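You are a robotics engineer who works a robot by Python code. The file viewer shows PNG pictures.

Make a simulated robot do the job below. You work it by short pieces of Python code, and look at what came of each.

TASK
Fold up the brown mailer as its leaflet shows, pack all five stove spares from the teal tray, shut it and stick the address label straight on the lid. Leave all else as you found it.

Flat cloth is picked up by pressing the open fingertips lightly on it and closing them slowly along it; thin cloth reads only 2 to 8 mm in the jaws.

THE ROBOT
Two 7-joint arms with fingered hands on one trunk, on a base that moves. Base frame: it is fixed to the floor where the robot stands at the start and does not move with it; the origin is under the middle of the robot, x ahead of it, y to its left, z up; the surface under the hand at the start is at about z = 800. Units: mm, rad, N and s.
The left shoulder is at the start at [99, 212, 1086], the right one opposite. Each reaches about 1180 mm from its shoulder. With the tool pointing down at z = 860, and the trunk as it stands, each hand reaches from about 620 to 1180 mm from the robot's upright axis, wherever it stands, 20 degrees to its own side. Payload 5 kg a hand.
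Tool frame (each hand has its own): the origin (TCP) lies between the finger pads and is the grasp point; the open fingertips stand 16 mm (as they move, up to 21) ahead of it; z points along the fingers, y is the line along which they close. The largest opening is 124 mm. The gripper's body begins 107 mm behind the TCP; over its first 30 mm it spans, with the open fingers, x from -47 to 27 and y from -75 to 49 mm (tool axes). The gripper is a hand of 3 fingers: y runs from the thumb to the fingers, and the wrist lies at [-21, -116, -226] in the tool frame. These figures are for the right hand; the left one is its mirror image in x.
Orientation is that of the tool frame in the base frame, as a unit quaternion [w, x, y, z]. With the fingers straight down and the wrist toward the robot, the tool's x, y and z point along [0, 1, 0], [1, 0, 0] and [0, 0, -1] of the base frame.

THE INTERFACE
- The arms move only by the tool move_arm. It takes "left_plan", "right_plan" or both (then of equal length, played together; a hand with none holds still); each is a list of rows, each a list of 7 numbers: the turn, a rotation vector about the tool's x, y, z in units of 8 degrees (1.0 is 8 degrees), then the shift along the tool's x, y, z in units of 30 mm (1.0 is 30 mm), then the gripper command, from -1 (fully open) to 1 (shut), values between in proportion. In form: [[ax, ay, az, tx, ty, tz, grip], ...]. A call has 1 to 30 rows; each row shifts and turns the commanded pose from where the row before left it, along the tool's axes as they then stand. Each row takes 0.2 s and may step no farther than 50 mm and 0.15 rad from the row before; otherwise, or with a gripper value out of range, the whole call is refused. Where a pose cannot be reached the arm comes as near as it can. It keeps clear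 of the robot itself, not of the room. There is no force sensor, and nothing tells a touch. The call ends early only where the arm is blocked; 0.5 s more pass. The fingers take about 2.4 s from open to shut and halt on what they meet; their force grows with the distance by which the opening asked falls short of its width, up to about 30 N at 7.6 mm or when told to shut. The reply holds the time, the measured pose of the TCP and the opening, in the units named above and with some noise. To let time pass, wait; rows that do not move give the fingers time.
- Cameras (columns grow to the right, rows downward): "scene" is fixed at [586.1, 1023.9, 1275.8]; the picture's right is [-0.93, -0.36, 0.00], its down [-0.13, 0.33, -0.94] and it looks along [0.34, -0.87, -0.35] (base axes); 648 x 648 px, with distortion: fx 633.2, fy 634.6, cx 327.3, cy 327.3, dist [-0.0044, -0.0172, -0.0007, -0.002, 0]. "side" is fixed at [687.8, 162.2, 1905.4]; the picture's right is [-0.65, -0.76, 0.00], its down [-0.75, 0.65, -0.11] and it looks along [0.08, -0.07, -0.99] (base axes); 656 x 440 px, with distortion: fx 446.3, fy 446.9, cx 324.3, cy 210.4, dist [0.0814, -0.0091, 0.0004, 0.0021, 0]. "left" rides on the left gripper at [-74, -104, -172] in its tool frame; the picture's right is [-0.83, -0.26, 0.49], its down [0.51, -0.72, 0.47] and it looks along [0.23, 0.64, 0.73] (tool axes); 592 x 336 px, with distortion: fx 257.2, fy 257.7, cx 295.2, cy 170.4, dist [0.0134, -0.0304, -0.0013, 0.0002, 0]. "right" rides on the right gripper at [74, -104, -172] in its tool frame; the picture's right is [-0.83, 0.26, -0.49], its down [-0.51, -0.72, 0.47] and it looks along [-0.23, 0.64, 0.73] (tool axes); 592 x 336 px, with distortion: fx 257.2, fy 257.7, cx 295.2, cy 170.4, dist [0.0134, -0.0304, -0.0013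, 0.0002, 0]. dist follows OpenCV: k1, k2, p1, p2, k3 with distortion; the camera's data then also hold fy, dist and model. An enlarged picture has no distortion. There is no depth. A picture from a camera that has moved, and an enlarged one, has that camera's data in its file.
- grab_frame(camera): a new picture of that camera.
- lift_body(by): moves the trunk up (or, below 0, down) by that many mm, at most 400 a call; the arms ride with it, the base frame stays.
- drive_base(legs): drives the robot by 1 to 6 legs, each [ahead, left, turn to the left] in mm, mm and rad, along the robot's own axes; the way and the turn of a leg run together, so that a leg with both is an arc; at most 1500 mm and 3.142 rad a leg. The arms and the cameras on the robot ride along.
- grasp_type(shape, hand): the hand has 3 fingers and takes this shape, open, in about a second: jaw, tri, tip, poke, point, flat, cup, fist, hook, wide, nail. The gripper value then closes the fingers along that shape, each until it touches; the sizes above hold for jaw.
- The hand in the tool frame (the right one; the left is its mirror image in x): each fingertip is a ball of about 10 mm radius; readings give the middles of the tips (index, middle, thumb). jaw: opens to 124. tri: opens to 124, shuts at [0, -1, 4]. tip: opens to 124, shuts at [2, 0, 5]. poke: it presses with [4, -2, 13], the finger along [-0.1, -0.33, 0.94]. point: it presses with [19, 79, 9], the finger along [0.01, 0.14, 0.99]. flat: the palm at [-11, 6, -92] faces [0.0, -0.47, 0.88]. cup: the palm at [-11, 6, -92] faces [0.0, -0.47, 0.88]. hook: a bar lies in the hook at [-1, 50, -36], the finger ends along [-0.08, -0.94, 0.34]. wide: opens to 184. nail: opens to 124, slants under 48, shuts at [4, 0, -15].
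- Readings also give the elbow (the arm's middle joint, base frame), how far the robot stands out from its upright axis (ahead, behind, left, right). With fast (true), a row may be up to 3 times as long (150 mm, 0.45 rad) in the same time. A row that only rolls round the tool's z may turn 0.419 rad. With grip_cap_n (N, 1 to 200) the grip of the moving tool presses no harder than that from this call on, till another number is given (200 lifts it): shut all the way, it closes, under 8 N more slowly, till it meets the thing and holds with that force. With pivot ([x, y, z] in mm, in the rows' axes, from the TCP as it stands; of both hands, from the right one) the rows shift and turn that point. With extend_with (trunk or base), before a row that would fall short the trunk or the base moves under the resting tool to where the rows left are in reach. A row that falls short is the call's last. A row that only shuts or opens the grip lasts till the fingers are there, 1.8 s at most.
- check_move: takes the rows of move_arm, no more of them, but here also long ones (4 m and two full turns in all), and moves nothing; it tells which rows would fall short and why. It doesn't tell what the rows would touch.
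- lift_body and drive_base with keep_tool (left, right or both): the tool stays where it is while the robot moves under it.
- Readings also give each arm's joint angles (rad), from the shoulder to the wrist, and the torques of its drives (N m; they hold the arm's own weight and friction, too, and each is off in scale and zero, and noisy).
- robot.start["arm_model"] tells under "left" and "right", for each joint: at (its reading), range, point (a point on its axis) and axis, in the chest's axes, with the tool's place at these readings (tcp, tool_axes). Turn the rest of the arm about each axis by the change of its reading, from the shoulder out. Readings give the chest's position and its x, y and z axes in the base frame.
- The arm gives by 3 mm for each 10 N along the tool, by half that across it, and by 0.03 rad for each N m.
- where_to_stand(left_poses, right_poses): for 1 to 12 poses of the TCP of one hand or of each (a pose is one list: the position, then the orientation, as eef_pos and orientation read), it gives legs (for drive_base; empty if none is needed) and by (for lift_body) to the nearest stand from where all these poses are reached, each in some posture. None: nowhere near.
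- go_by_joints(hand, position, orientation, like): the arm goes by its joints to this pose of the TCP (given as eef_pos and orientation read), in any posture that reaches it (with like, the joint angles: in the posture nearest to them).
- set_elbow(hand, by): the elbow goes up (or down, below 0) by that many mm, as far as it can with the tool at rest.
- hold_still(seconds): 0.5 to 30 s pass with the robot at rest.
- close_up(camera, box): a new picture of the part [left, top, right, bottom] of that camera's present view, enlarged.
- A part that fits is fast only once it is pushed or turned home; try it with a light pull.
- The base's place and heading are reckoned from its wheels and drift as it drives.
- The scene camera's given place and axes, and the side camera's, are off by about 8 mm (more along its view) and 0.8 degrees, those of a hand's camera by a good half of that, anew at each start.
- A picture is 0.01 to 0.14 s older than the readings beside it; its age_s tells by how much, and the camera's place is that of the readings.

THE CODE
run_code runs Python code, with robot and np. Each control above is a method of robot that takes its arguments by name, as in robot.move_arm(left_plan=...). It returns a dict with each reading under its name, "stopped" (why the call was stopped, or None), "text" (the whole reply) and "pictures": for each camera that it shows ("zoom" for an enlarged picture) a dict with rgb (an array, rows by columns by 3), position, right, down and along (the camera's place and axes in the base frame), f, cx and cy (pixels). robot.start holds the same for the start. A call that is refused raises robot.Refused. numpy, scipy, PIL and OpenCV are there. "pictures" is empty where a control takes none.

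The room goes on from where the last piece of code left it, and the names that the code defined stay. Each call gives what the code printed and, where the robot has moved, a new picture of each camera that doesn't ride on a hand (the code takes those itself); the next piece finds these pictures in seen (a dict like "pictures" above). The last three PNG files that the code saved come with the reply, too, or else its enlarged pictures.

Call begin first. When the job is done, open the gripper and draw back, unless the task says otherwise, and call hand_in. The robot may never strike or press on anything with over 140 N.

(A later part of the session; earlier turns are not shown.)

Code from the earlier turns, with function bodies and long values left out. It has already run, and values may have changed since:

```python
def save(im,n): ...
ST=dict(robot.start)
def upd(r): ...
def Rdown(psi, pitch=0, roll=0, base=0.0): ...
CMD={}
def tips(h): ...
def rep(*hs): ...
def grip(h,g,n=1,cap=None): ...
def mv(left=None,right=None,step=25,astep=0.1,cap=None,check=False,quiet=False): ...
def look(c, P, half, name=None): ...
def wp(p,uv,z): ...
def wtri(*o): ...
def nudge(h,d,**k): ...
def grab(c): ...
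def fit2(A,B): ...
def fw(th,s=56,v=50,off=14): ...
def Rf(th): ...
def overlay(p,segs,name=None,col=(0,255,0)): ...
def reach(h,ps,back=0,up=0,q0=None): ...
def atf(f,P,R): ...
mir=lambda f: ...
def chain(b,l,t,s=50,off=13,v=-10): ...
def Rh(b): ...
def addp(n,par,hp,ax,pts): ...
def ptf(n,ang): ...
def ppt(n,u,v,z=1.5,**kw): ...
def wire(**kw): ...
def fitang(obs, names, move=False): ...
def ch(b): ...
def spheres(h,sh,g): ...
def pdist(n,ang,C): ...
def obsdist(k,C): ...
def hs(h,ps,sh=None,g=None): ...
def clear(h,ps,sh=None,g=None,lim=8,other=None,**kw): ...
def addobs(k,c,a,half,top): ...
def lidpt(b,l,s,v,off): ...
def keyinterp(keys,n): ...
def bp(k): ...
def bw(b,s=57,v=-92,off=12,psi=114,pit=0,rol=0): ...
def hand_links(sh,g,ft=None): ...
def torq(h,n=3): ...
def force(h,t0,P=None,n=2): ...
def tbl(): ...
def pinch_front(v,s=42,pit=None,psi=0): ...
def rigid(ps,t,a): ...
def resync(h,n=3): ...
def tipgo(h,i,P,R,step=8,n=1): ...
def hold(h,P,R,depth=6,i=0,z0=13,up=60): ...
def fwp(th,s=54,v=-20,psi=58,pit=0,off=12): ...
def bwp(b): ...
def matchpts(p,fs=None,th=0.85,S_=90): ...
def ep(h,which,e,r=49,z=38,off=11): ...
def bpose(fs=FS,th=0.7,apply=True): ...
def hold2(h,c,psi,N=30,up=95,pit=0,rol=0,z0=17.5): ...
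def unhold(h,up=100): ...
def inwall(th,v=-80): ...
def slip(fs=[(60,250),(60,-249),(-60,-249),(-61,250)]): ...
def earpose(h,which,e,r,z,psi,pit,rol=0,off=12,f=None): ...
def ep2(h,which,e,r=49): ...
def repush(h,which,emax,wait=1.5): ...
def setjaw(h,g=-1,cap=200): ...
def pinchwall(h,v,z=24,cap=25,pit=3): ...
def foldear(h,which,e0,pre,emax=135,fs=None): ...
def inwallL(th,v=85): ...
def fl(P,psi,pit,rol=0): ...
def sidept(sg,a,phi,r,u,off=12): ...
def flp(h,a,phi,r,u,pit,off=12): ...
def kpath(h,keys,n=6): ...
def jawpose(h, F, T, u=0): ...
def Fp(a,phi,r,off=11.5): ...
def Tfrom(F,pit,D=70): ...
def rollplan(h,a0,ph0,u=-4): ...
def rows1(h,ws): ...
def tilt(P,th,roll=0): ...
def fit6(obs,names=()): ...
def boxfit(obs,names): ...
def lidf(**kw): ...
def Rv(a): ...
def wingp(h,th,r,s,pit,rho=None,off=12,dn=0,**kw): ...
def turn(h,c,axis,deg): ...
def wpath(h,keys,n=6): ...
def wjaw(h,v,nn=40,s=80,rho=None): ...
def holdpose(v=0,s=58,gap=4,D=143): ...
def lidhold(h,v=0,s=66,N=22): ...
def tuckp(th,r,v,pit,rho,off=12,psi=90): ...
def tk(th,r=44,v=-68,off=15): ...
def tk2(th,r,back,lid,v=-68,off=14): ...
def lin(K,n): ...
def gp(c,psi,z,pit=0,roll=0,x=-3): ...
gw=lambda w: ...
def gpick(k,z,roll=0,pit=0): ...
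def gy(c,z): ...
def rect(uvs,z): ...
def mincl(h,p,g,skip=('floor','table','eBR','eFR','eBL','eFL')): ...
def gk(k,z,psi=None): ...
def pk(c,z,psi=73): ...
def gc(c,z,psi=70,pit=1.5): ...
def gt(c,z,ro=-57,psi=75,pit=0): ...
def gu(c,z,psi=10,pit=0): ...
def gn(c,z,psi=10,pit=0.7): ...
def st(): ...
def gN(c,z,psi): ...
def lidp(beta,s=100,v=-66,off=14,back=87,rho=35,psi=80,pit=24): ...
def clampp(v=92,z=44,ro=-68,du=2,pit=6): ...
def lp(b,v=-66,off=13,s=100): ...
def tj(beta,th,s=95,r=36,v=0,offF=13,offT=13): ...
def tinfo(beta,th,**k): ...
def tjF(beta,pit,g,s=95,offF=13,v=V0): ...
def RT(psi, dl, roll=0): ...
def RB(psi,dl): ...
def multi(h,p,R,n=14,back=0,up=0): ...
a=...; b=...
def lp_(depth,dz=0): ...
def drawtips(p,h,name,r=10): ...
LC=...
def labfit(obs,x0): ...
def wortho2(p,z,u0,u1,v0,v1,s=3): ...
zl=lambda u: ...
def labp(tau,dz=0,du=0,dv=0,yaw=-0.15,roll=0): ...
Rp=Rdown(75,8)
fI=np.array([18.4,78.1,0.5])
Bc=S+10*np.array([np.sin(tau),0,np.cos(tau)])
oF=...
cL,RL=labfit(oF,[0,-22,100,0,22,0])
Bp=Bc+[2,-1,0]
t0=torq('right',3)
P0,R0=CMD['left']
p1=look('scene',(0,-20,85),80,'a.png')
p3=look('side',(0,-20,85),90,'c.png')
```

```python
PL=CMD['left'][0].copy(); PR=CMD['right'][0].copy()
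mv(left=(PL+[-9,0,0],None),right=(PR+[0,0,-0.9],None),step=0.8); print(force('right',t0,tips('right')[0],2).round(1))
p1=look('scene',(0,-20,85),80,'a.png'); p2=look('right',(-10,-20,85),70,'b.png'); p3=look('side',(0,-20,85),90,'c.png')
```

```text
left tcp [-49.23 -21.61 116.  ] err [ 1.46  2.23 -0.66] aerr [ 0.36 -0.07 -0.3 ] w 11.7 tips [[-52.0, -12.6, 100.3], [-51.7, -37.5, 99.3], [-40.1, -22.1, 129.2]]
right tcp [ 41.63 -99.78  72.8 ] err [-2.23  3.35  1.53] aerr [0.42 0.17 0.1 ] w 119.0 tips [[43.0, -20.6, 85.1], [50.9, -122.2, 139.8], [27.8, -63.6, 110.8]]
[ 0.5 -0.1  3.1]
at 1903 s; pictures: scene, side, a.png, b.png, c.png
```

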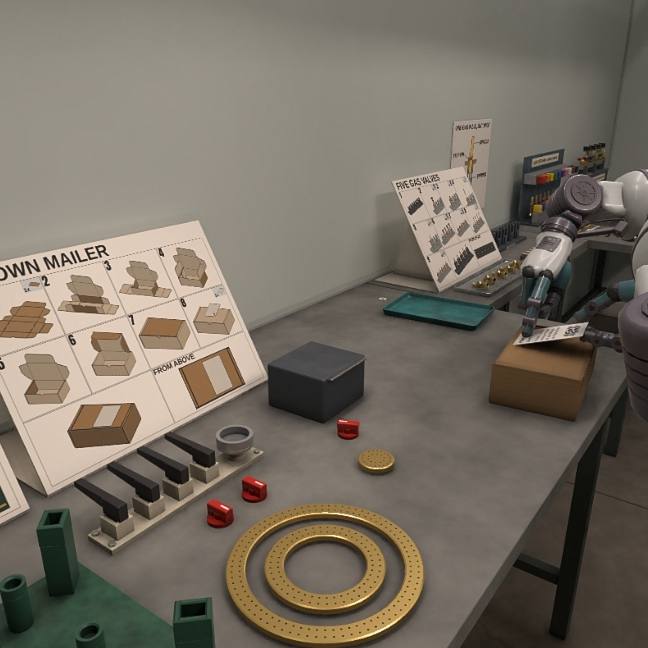

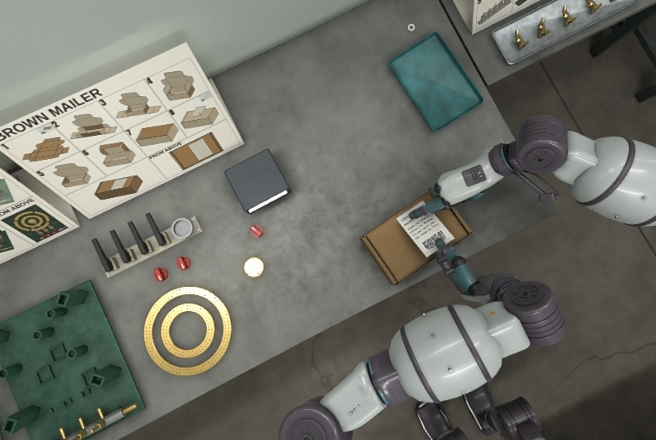

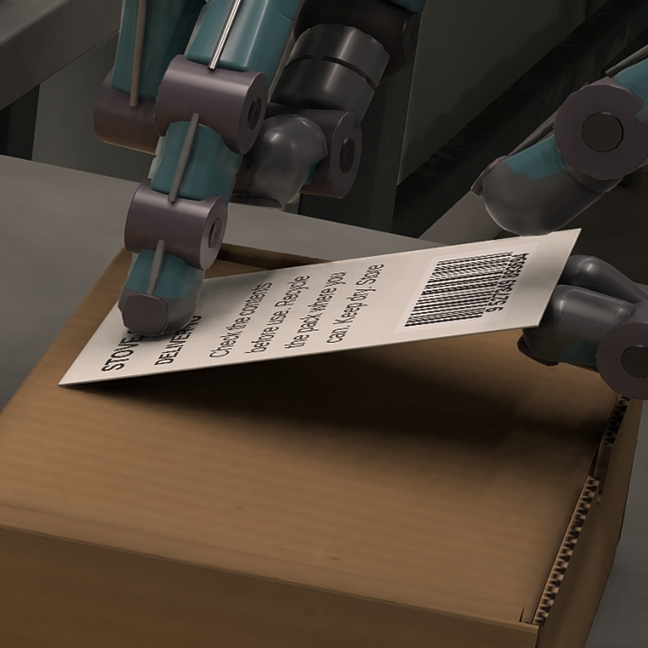

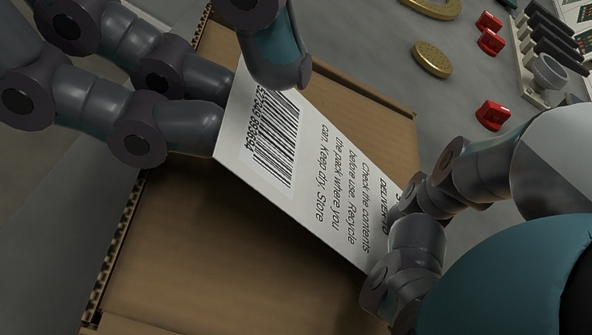

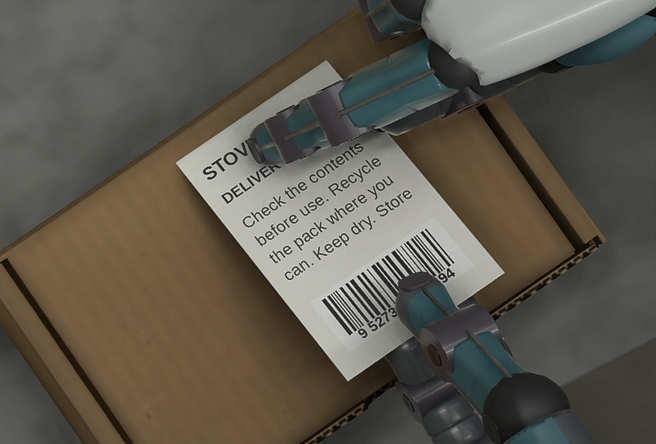

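```python
mv(left=[(PL+[-16,0,-1],None),(PL+[-20,0,-5],None)],right=[(PR+[0,0,-1.4],None),(PR+[0,0,-2.2],None)],step=0.8); print(force('right',t0,tips('right')[0],2).round(1))
p1=look('scene',(0,-20,85),80,'a.png'); p2=look('right',(-20,-20,85),70,'b.png'); p3=look('side',(0,-20,85),90,'c.png')
```

```text
left tcp [-60.8  -21.87 110.9 ] err [ 0.89  1.96 -0.76] aerr [ 0.36 -0.07 -0.3 ] w 11.6 tips [[-63.6, -12.9, 95.2], [-63.2, -37.8, 94.2], [-51.6, -22.4, 124.1]]
right tcp [  41.27 -100.84   71.5 ] err [-2.59  2.29  1.53] aerr [ 0.3  -0.06  0.19] w 119.0 tips [[42.4, -22.3, 82.5], [50.3, -123.1, 138.6], [27.2, -64.6, 109.3]]
[0.5 0.  2.8]
at 1907 s; pictures: scene, side, a.png, b.png, c.png
```

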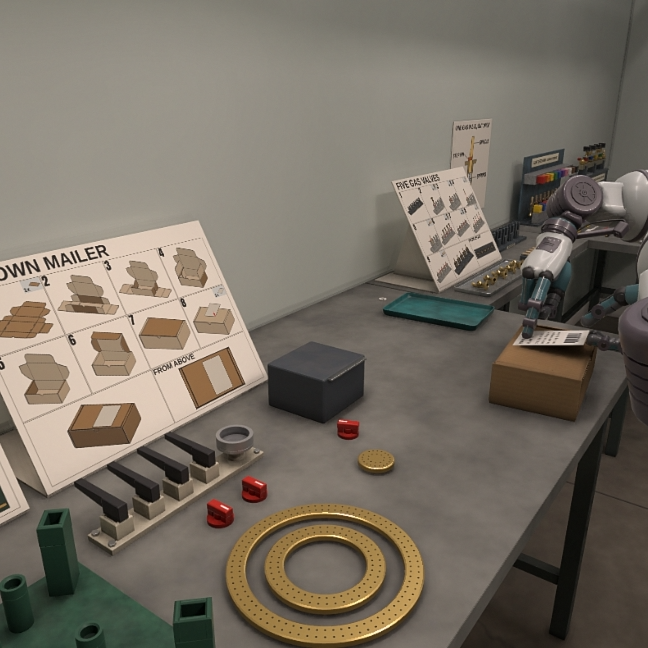

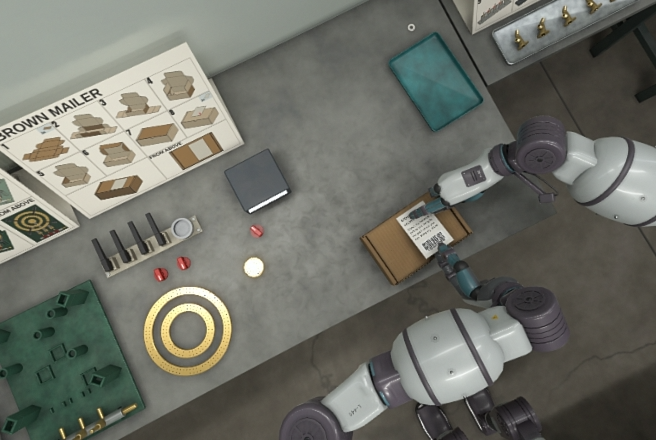

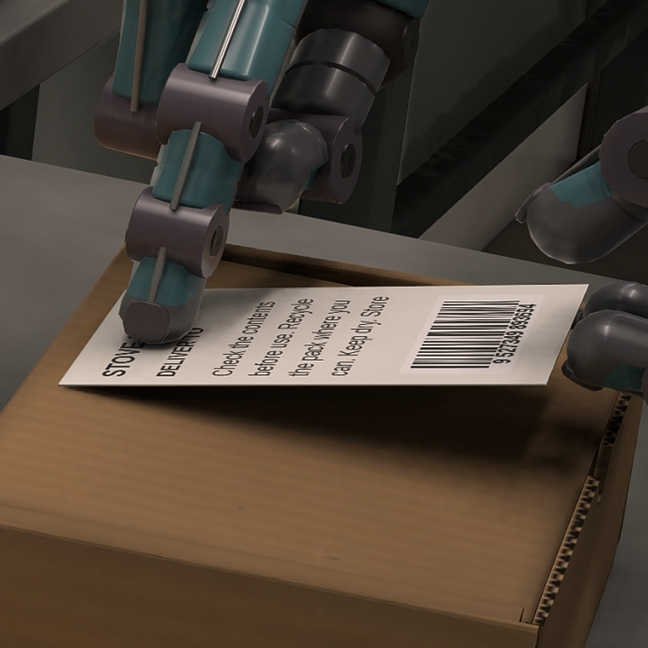

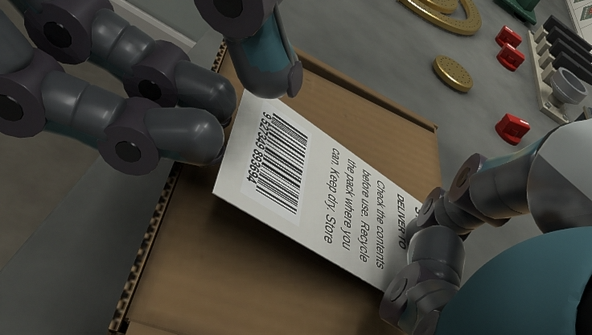

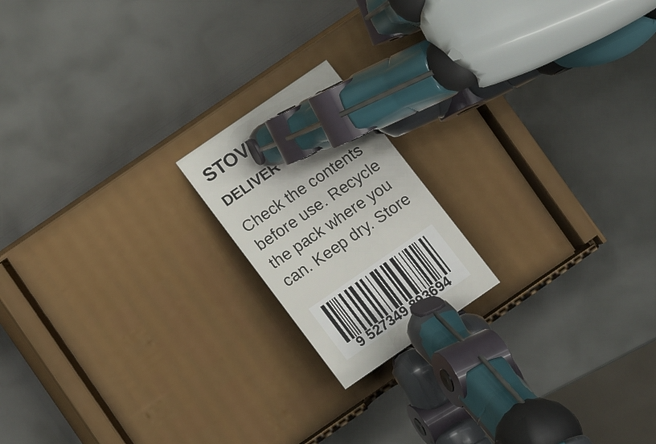

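```python
mv(left=[(PL+[-22,0,-8.5],None),(PL+[-29,0,-9],None)],right=[(PR+[0,0,-2.7],None),(PR+[0,0,-4],None)],step=0.8); print(force('right',t0,tips('right')[0],2).round(1))
p1=look('scene',(0,-20,85),80,'a.png'); p2=look('right',(-20,-20,85),70,'b.png'); p3=look('side',(0,-20,85),90,'c.png')
```

```text
left tcp [-68.38 -21.79 106.7 ] err [ 2.31  2.04 -0.96] aerr [ 0.32  0.03 -0.41] w 11.1 tips [[-71.2, -12.8, 91.0], [-70.7, -37.7, 92.5], [-59.2, -22.3, 119.9]]
right tcp [  41.91 -100.35   69.9 ] err [-1.95  2.78  1.73] aerr [0.19 0.07 0.09] w 119.0 tips [[44.7, -21.4, 80.2], [51.1, -122.5, 137.0], [28.0, -64.0, 107.7]]
[ 0.1 -0.9  1.3]
at 1910 s; pictures: scene, side, a.png, b.png, c.png
```

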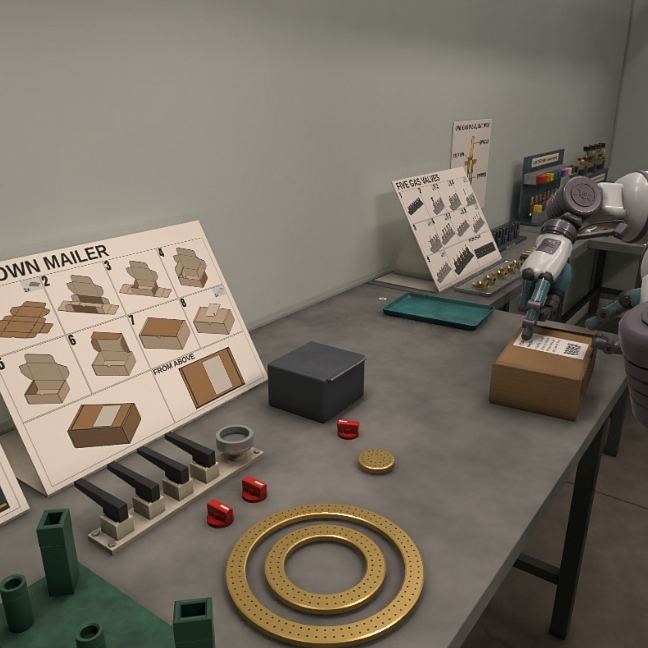

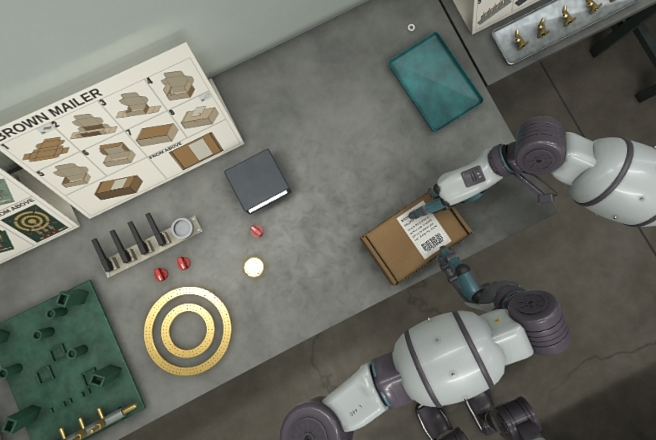

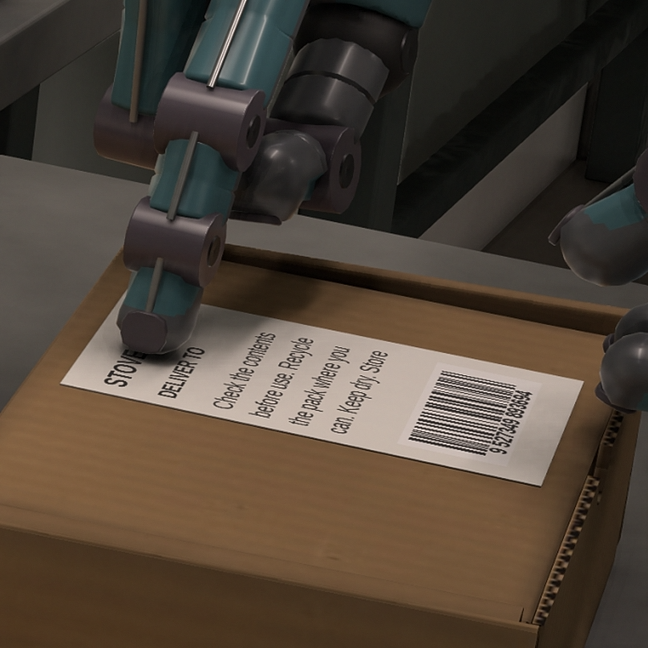

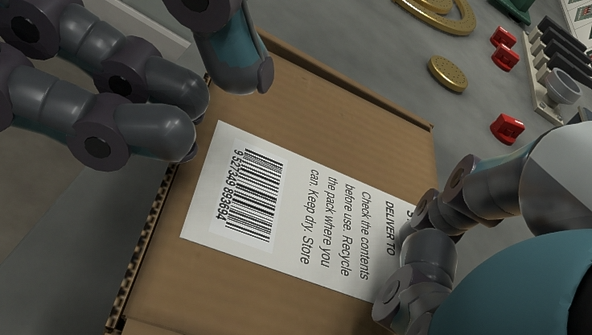

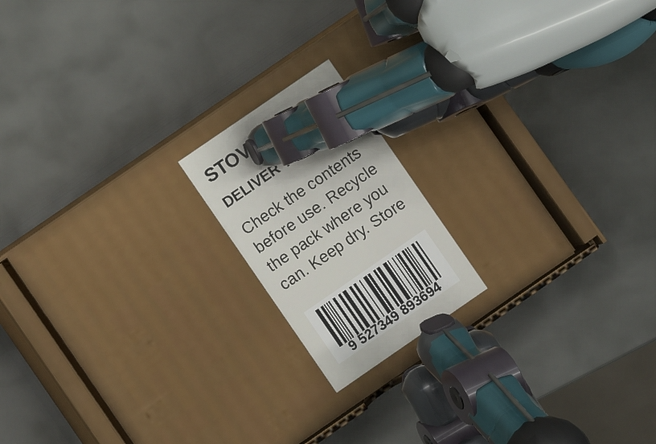

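```python
mv(left=[(CMD['left'][0]+[-25,0,10],None),(CMD['left'][0]+[-45,60,60],None),(CMD['left'][0]+[-25,190,90],None)],step=12,cap=200)
p3=look('side',(0,0,70),130)
im=wortho2(p3,lambda u:68.3+u*0.026,-90,90,-125,125,4); save(np.clip(im.astype(float)*1.2,0,255).astype(np.uint8),'a.png')
```

```text
left tcp [-94.21 168.26 196.6 ] err [ 1.47  2.1  -1.06] aerr [ 0.36 -0.07 -0.3 ] w 11.1 tips [[-97.0, 177.3, 180.9], [-96.4, 152.4, 182.4], [-85.0, 167.7, 209.8]]
at 1915 s; pictures: scene, side, a.png
```

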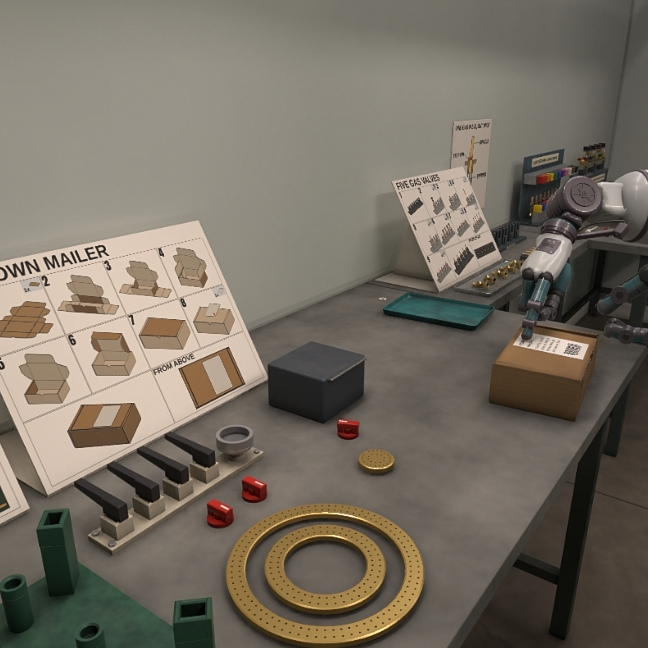

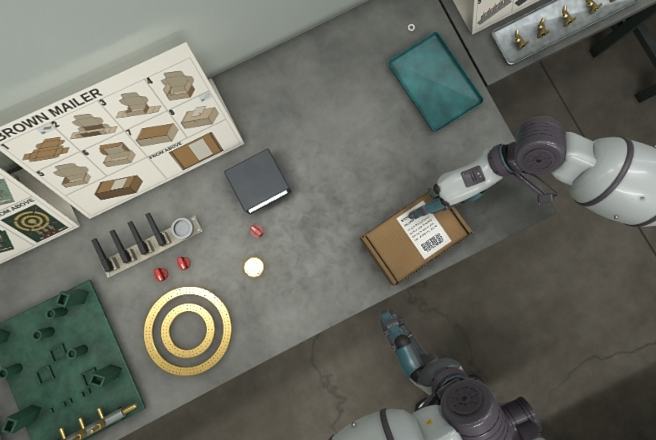

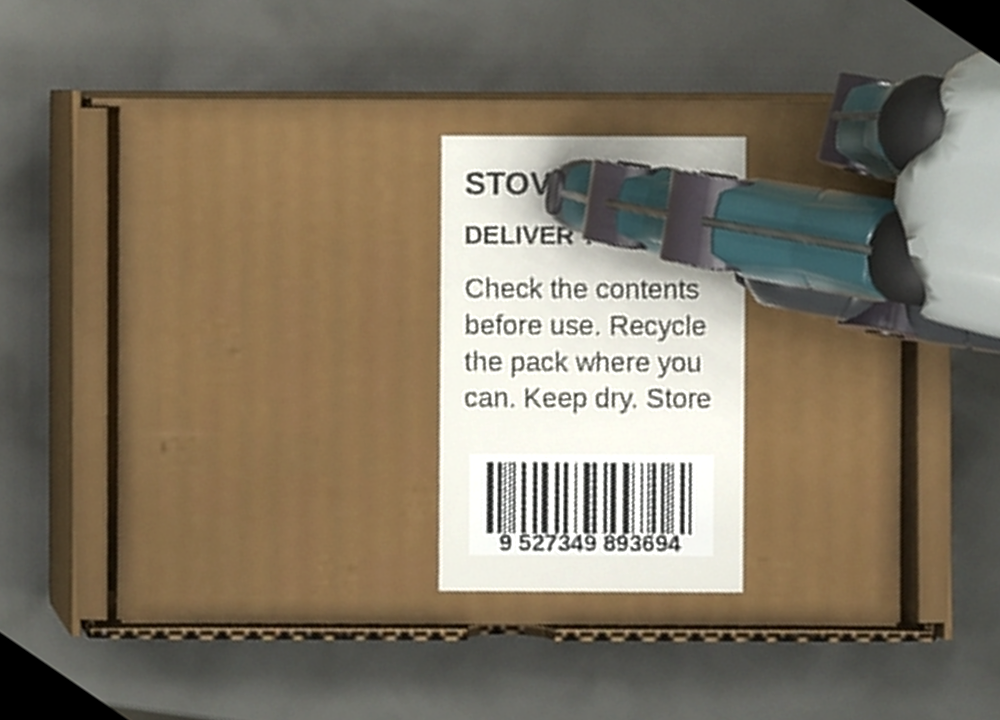

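```python
for i in range(5):
    nudge('right',[0,0,-1.5],step=0.75,quiet=True); F=force('right',t0,tips('right')[0],2); print(F.round(1),ST['right_fingertips'][0],tips('right')[0].round(1),(CMD['right'][0]+CMD['right'][1]@fI).round(1))
    if F[2]>8: break
upd(robot.hold_still(seconds=1.5))
p1=look('scene',(0,-20,85),80,'a.png'); p3=look('side',(0,-20,85),90,'c.png')
```

```text
[ 0.5 -0.   1.7] [18.5, 77.6, 0.5] [ 43.6 -22.4  78.8] [ 46.1 -23.6  77. ]
[1.2 0.  2.3] [18.5, 77.6, 0.5] [ 43.5 -22.4  78.5] [ 46.1 -23.6  75.5]
[ 0.6 -0.5  3.6] [18.5, 77.6, 0.5] [ 43.8 -21.8  78.2] [ 46.1 -23.6  74. ]
[ 0.7 -1.2  5.9] [18.5, 77.6, 0.5] [ 43.7 -21.5  78. ] [ 46.1 -23.6  72.5]
[ 1.  -1.3  7.6] [18.5, 77.6, 0.5] [ 42.5 -22.3  78.3] [ 46.1 -23.6  71. ]
at 1921 s; pictures: scene, side, a.png, c.png
```

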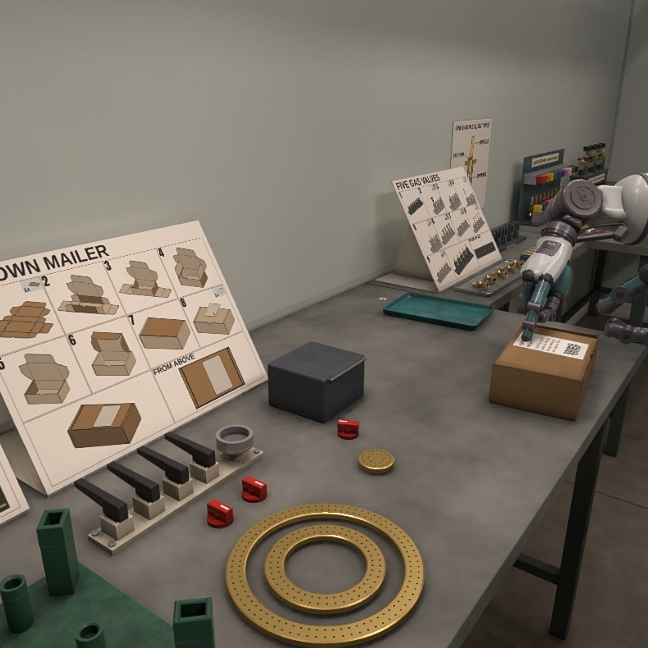

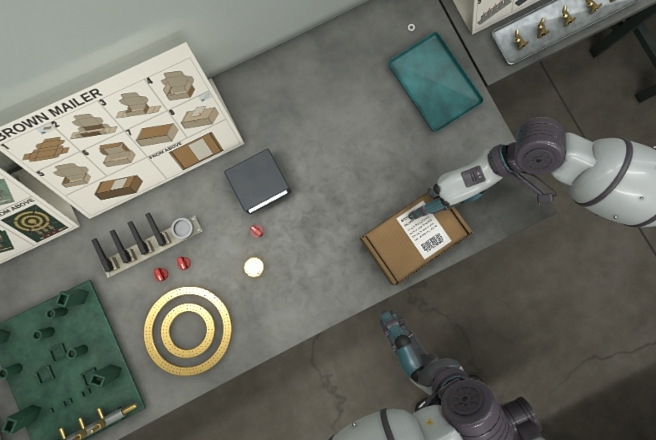

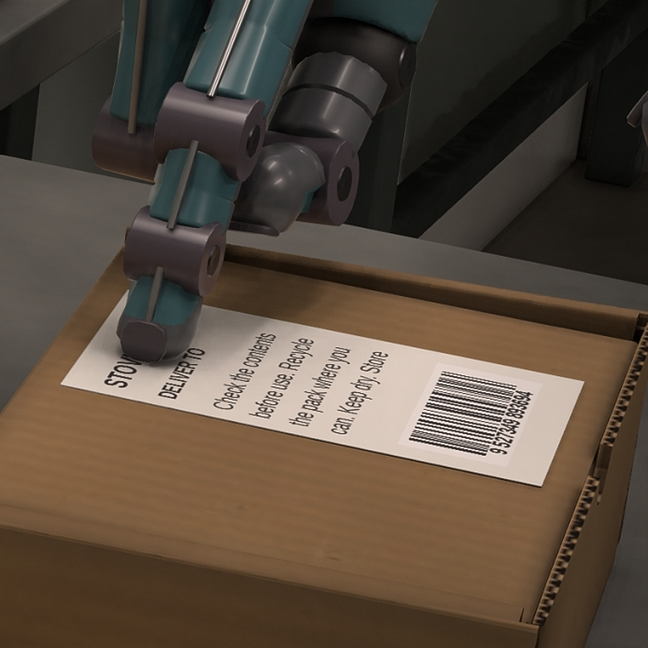

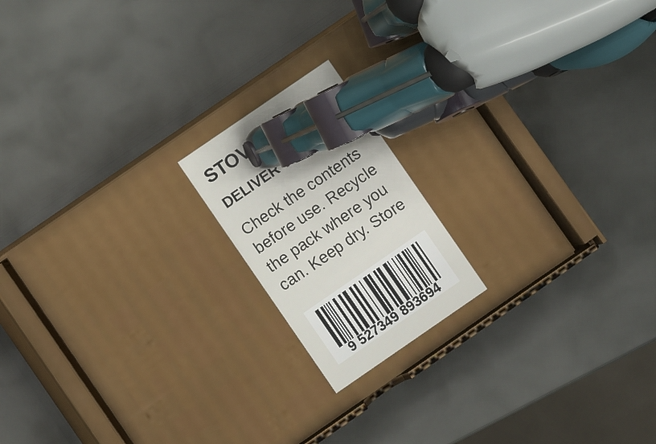

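```python
zl=lambda u:68.3+0.026*u
def dab(u,v,dz=0.5,hold=1.0):
    up=atf(fI,(u+2.3,v-1.5,zl(u)+18),Rp); mv(right=up,step=10,quiet=True); t1=torq('right',2)
    mv(right=atf(fI,(u+2.3,v-1.5,zl(u)+dz),Rp),step=2.5,quiet=True); upd(robot.hold_still(seconds=hold)); F=force('right',t1,tips('right')[0],2)
    print((u,v),F.round(1),tips('right')[0].round(1)); mv(right=up,step=4,quiet=True)
nudge('right',[0,0,17],step=3,quiet=True)
pts=[(0,-22.6),(-42,-22.6)]
print(reach('right',[atf(fI,(u,v,80),Rp) for u in(-42,42) for v in (2,-47)])[0])
for u,v in pts: dab(u,v)
p1=look('scene',(0,-20,85),80,'a.png'); p3=look('side',(0,-20,85),90,'c.png')
```

```text
['0.75', '0.79', '0.80', '0.76']
(0, -22.6) [-1.1  0.1  6.8] [  1.7 -20.6  77.5]
(-42, -22.6) [-0.4 -2.   6.7] [-42.5 -21.1  76.3]
at 1936 s; pictures: scene, side, a.png, c.png
```

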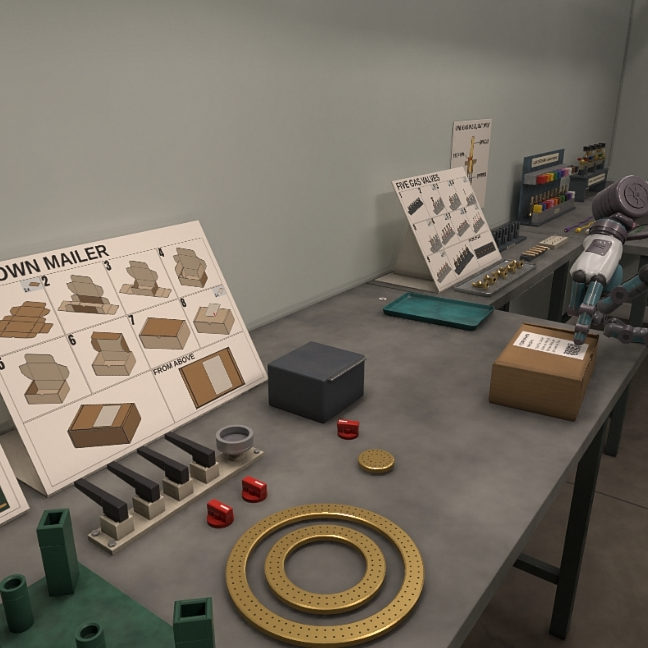

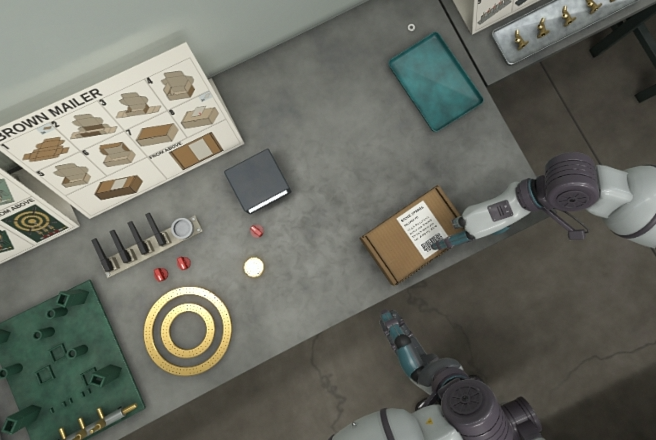

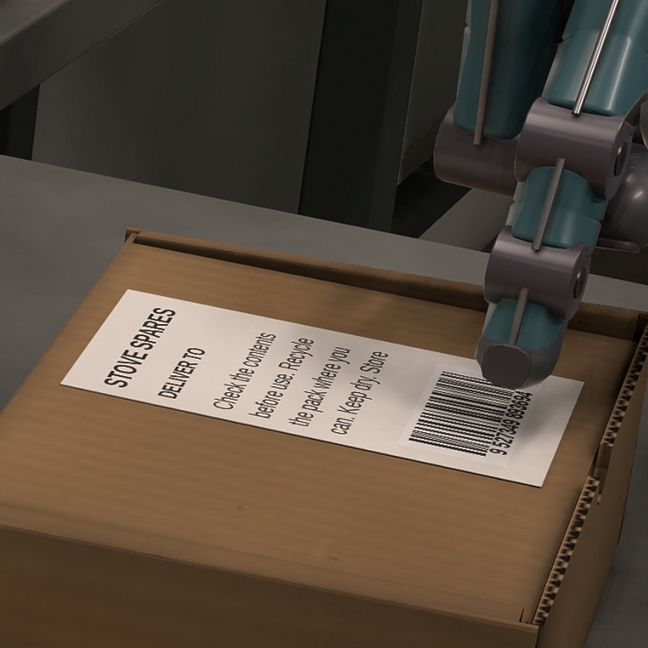

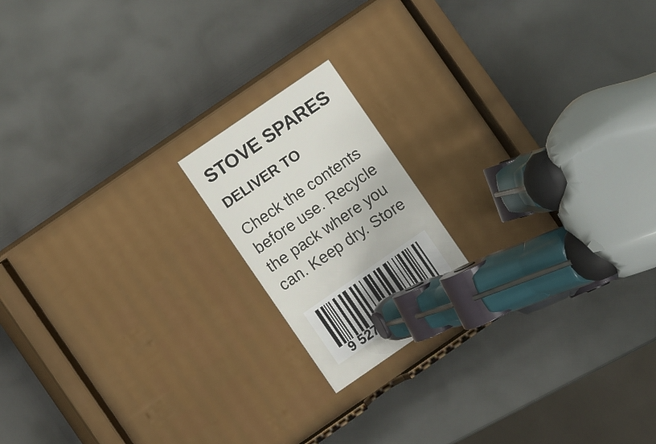

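```python
for u,v in [(-44,-48),(-44,3),(-1,3),(43,3),(43,-48),(-1,-48),(-1,-22.6)]: dab(u,v,dz=-2.5,hold=1.5)
p1=look('scene',(0,-20,85),80,'a.png'); p3=look('side',(0,-20,85),90,'c.png')
```

```text
(-44, -48) [-0.3 -0.7 10.4] [-43.7 -46.2  74.9]
(-44, 3) [-0.2 -0.8  9.1] [-44.1   4.5  74.4]
(-1, 3) [ 1.  -1.5 10.5] [-1.8  5.8 77. ]
(43, 3) [ 0.6 -2.  12. ] [43.6  5.2 77.7]
(43, -48) [-0.1 -1.2 11.4] [ 43.9 -45.4  78.2]
(-1, -48) [ 1.6  0.3 11.5] [ -1.2 -44.6  77.8]
(-1, -22.6) [-0.2  1.3 10.2] [ -0.3 -19.1  74.6]
at 1987 s; pictures: scene, side, a.png, c.png
```

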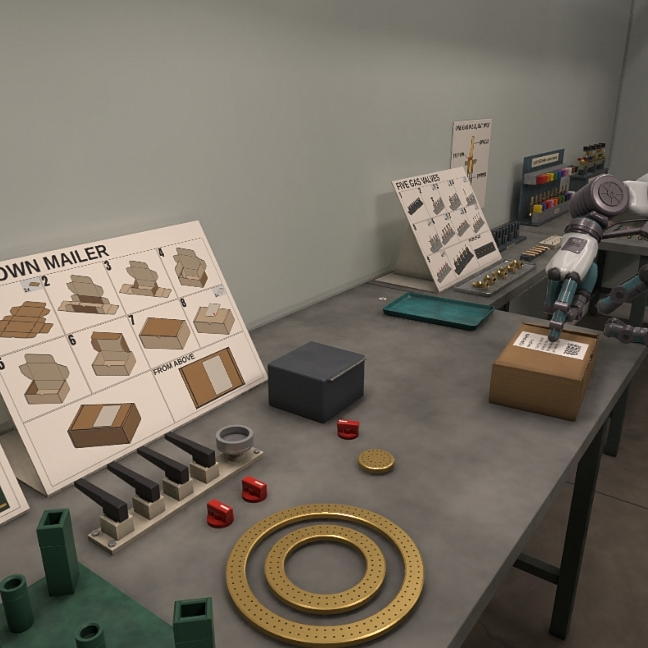

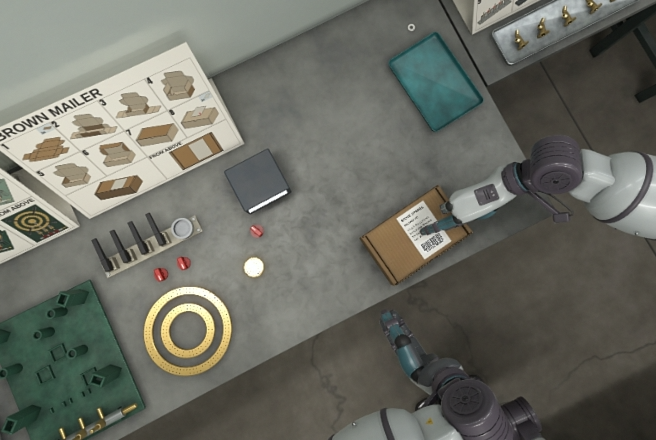

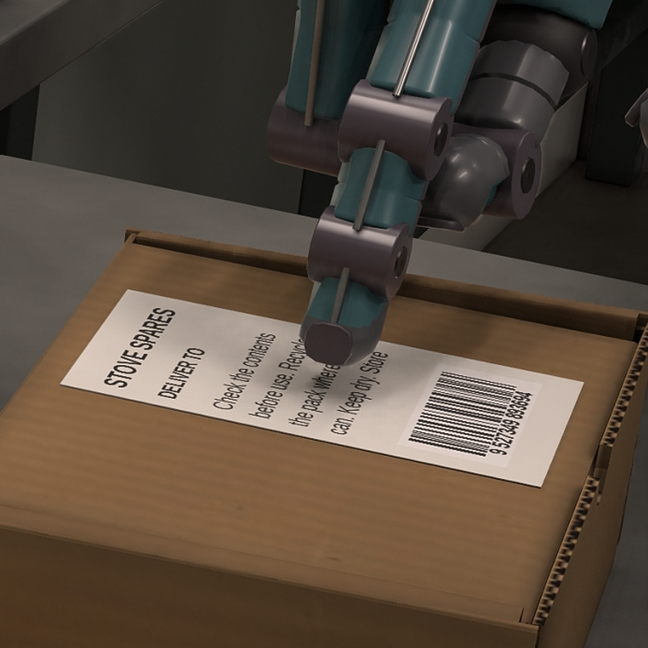

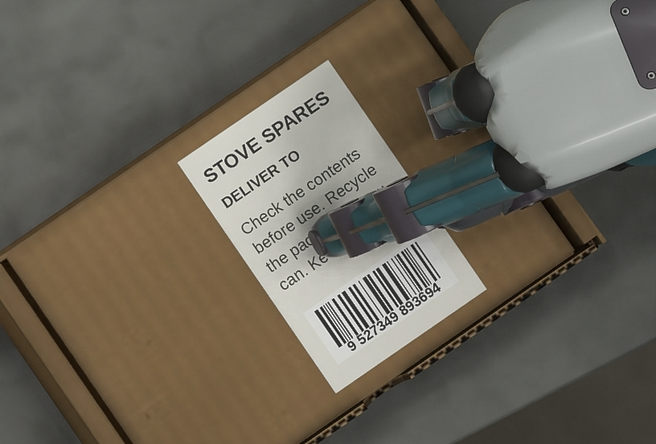

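```python
pa=look('side',(0,-20,85),90)
t1=torq('right',2)
mv(right=atf(fI,(1.3,-24,zl(0)+4.5),Rp),step=2,quiet=True); print(force('right',t1,tips('right')[0],2).round(1),tips('right')[0].round(1))
for i in range(3):
    nudge('right',[0,-2.5,0],step=0.6,quiet=True); print(force('right',t1,tips('right')[0],2).round(1),tips('right')[0].round(1))
nudge('right',[0,0,16],step=3,quiet=True)
pb=look('side',(0,-20,85),90,'c.png')
d=np.abs(np.asarray(pa['rgb'],float)-np.asarray(pb['rgb'],float)); save(np.clip(d*3,0,255).astype(np.uint8),'a.png')
```

```text
[-0.3 -1.4  4.8] [ -1.4 -19.9  78.1]
[-0.1  1.9  4.5] [ -0.8 -20.6  77.7]
[0.1 2.3 4.2] [ -0.4 -23.3  76.4]
[-0.1  3.   4.7] [ -1.9 -26.2  76.4]
at 1997 s; pictures: scene, side, c.png, a.png
```

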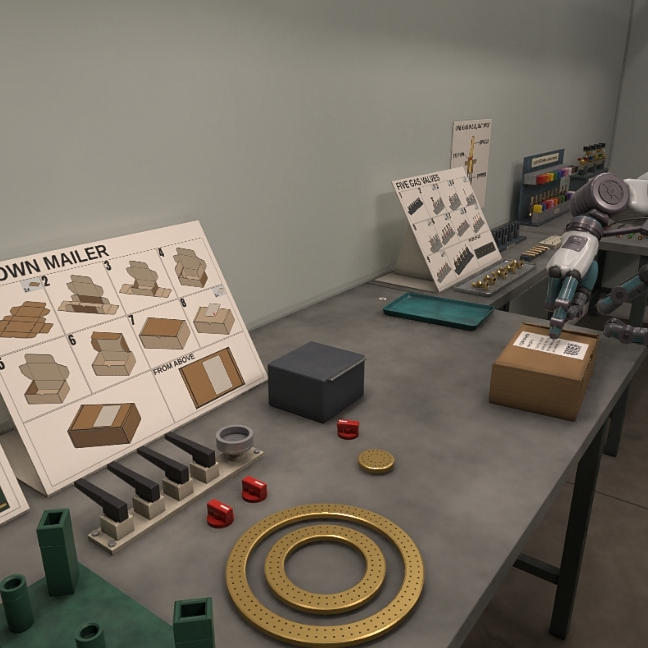

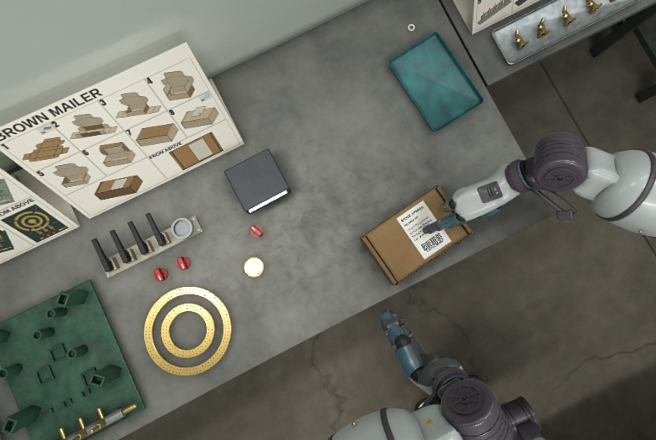

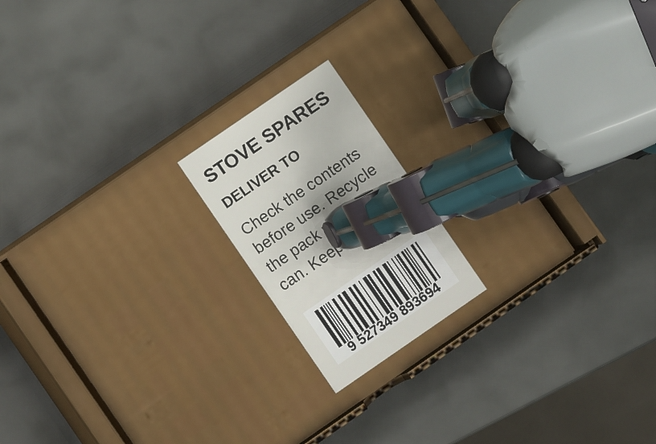

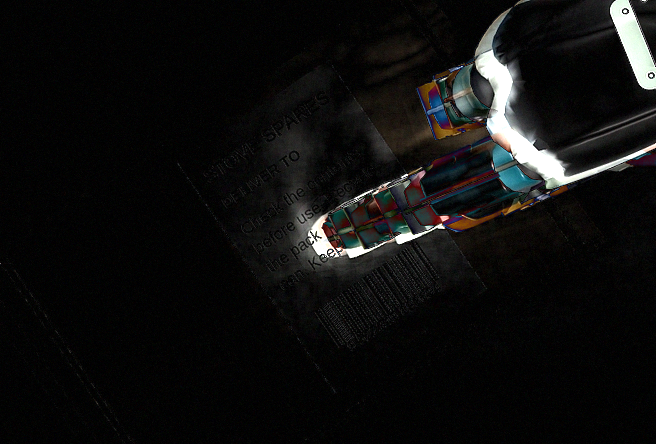

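```python
nudge('right',[0,0,50],step=10,quiet=True)
mv(right=(np.array([-130,-230,230.]),Rdown(45,10)),step=25)
setjaw('right',-1); 
mv(left=(np.array([-170,190,230.]),None),step=20); grip('left',-1,3,cap=200)
upd(robot.hold_still(seconds=20))
p1=look('scene',(0,0,40),125,'a.png'); p2=look('right',(0,0,35),130,'b.png')
fs=grab('side'); a=np.asarray(robot.start['pictures']['side']['rgb']).astype(np.uint8); b=np.asarray(fs['rgb']).astype(np.uint8)
save(np.vstack([np.hstack([a,b]),np.hstack([((a.astype(int)+b)//2).astype(np.uint8),np.clip(np.abs(a.astype(int)-b)*3,0,255).astype(np.uint8)])]),'c.png')
```

```text
right tcp [-129.77 -227.13  230.3 ] err [0.23 2.87 0.3 ] aerr [-0.02  0.33  0.09] w 0.3 tips [[-89.9, -159.1, 243.6], [-134.1, -252.3, 296.9], [-124.4, -189.5, 269.0]]
right [[9.4, 71.0, 4.4], [-15.5, 71.0, 4.9], [-0.2, -72.0, 2.5]]
STOPPED None ['left hand out of reach, approached as far as the arm can: row 5 (row 5: joint 4 at its end (1 is at the shoulder); short by 12.0 mm and 0.0 rad)']
left tcp [-158.48  188.89  225.1 ] err [11.52 -1.11 -4.9 ] aerr [ 0.33 -0.05 -0.42] w 11.1 tips [[-161.2, 197.9, 209.4], [-160.7, 173.0, 210.9], [-149.3, 188.4, 238.3]]
Traceback (most recent call last):
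  File "code280", line 4, in <module>
    mv(left=(np.array([-170,190,230.]),None),step=20); grip('left',-1,3,cap=200)
    ~~^^^^^^^^^^^^^^^^^^^^^^^^^^^^^^^^^^^^^^^^^^^^^^^
  File "code13", line 23, in mv
    print('STOPPED',r['stopped'],ex); rep(*W.keys()); sync(*W.keys()); raise RuntimeError('stopped')
                                                                       ^^^^^^^^^^^^^^^^^^^^^^^^^^^^^
RuntimeError: stopped
at 2010 s; pictures: scene, side
```

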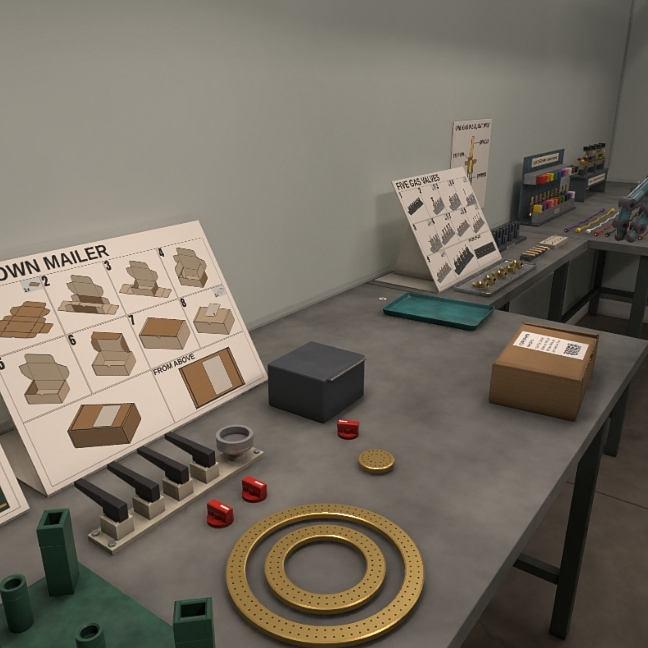

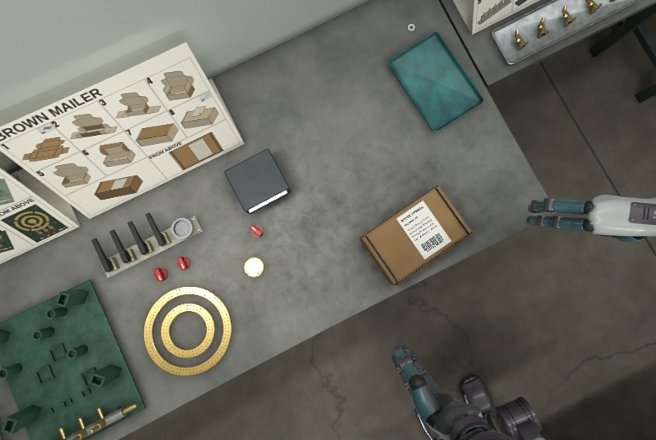

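```python
nudge('left',[20,10,0],step=10); grip('left',-1,3,cap=200); rep('left','right')
upd(robot.hold_still(seconds=20))
p1=look('scene',(0,0,40),125,'a.png'); p2=look('right',(0,0,35),130,'b.png')
fs=grab('side'); a=np.asarray(robot.start['pictures']['side']['rgb']).astype(np.uint8); b=np.asarray(fs['rgb']).astype(np.uint8)
save(np.vstack([np.hstack([a,b]),np.hstack([((a.astype(int)+b)//2).astype(np.uint8),np.clip(np.abs(a.astype(int)-b)*3,0,255).astype(np.uint8)])]),'c.png')
```

```text
left tcp [-137.14  198.96  226.1 ] err [1.34 0.07 1.  ] aerr [-0.04  0.04  0.07] w 11.1 tips [[-139.9, 208.0, 210.4], [-139.4, 183.0, 211.9], [-128.0, 198.4, 239.3]]
left tcp [-137.25  199.04  226.  ] err [1.23 0.15 0.9 ] aerr [ 0.03 -0.02  0.12] w 122.4 tips [[-165.4, 209.1, 160.5], [-165.0, 183.0, 160.9], [-102.3, 199.3, 289.9]]
right tcp [-130.18 -227.09  230.6 ] err [-0.18  2.91  0.6 ] aerr [-0.15  0.35  0.34] w 119.4 tips [[-87.1, -170.2, 238.2], [-69.4, -187.6, 237.6], [-179.7, -277.4, 216.1]]
at 2034 s; pictures: scene, side, a.png, b.png, c.png
```

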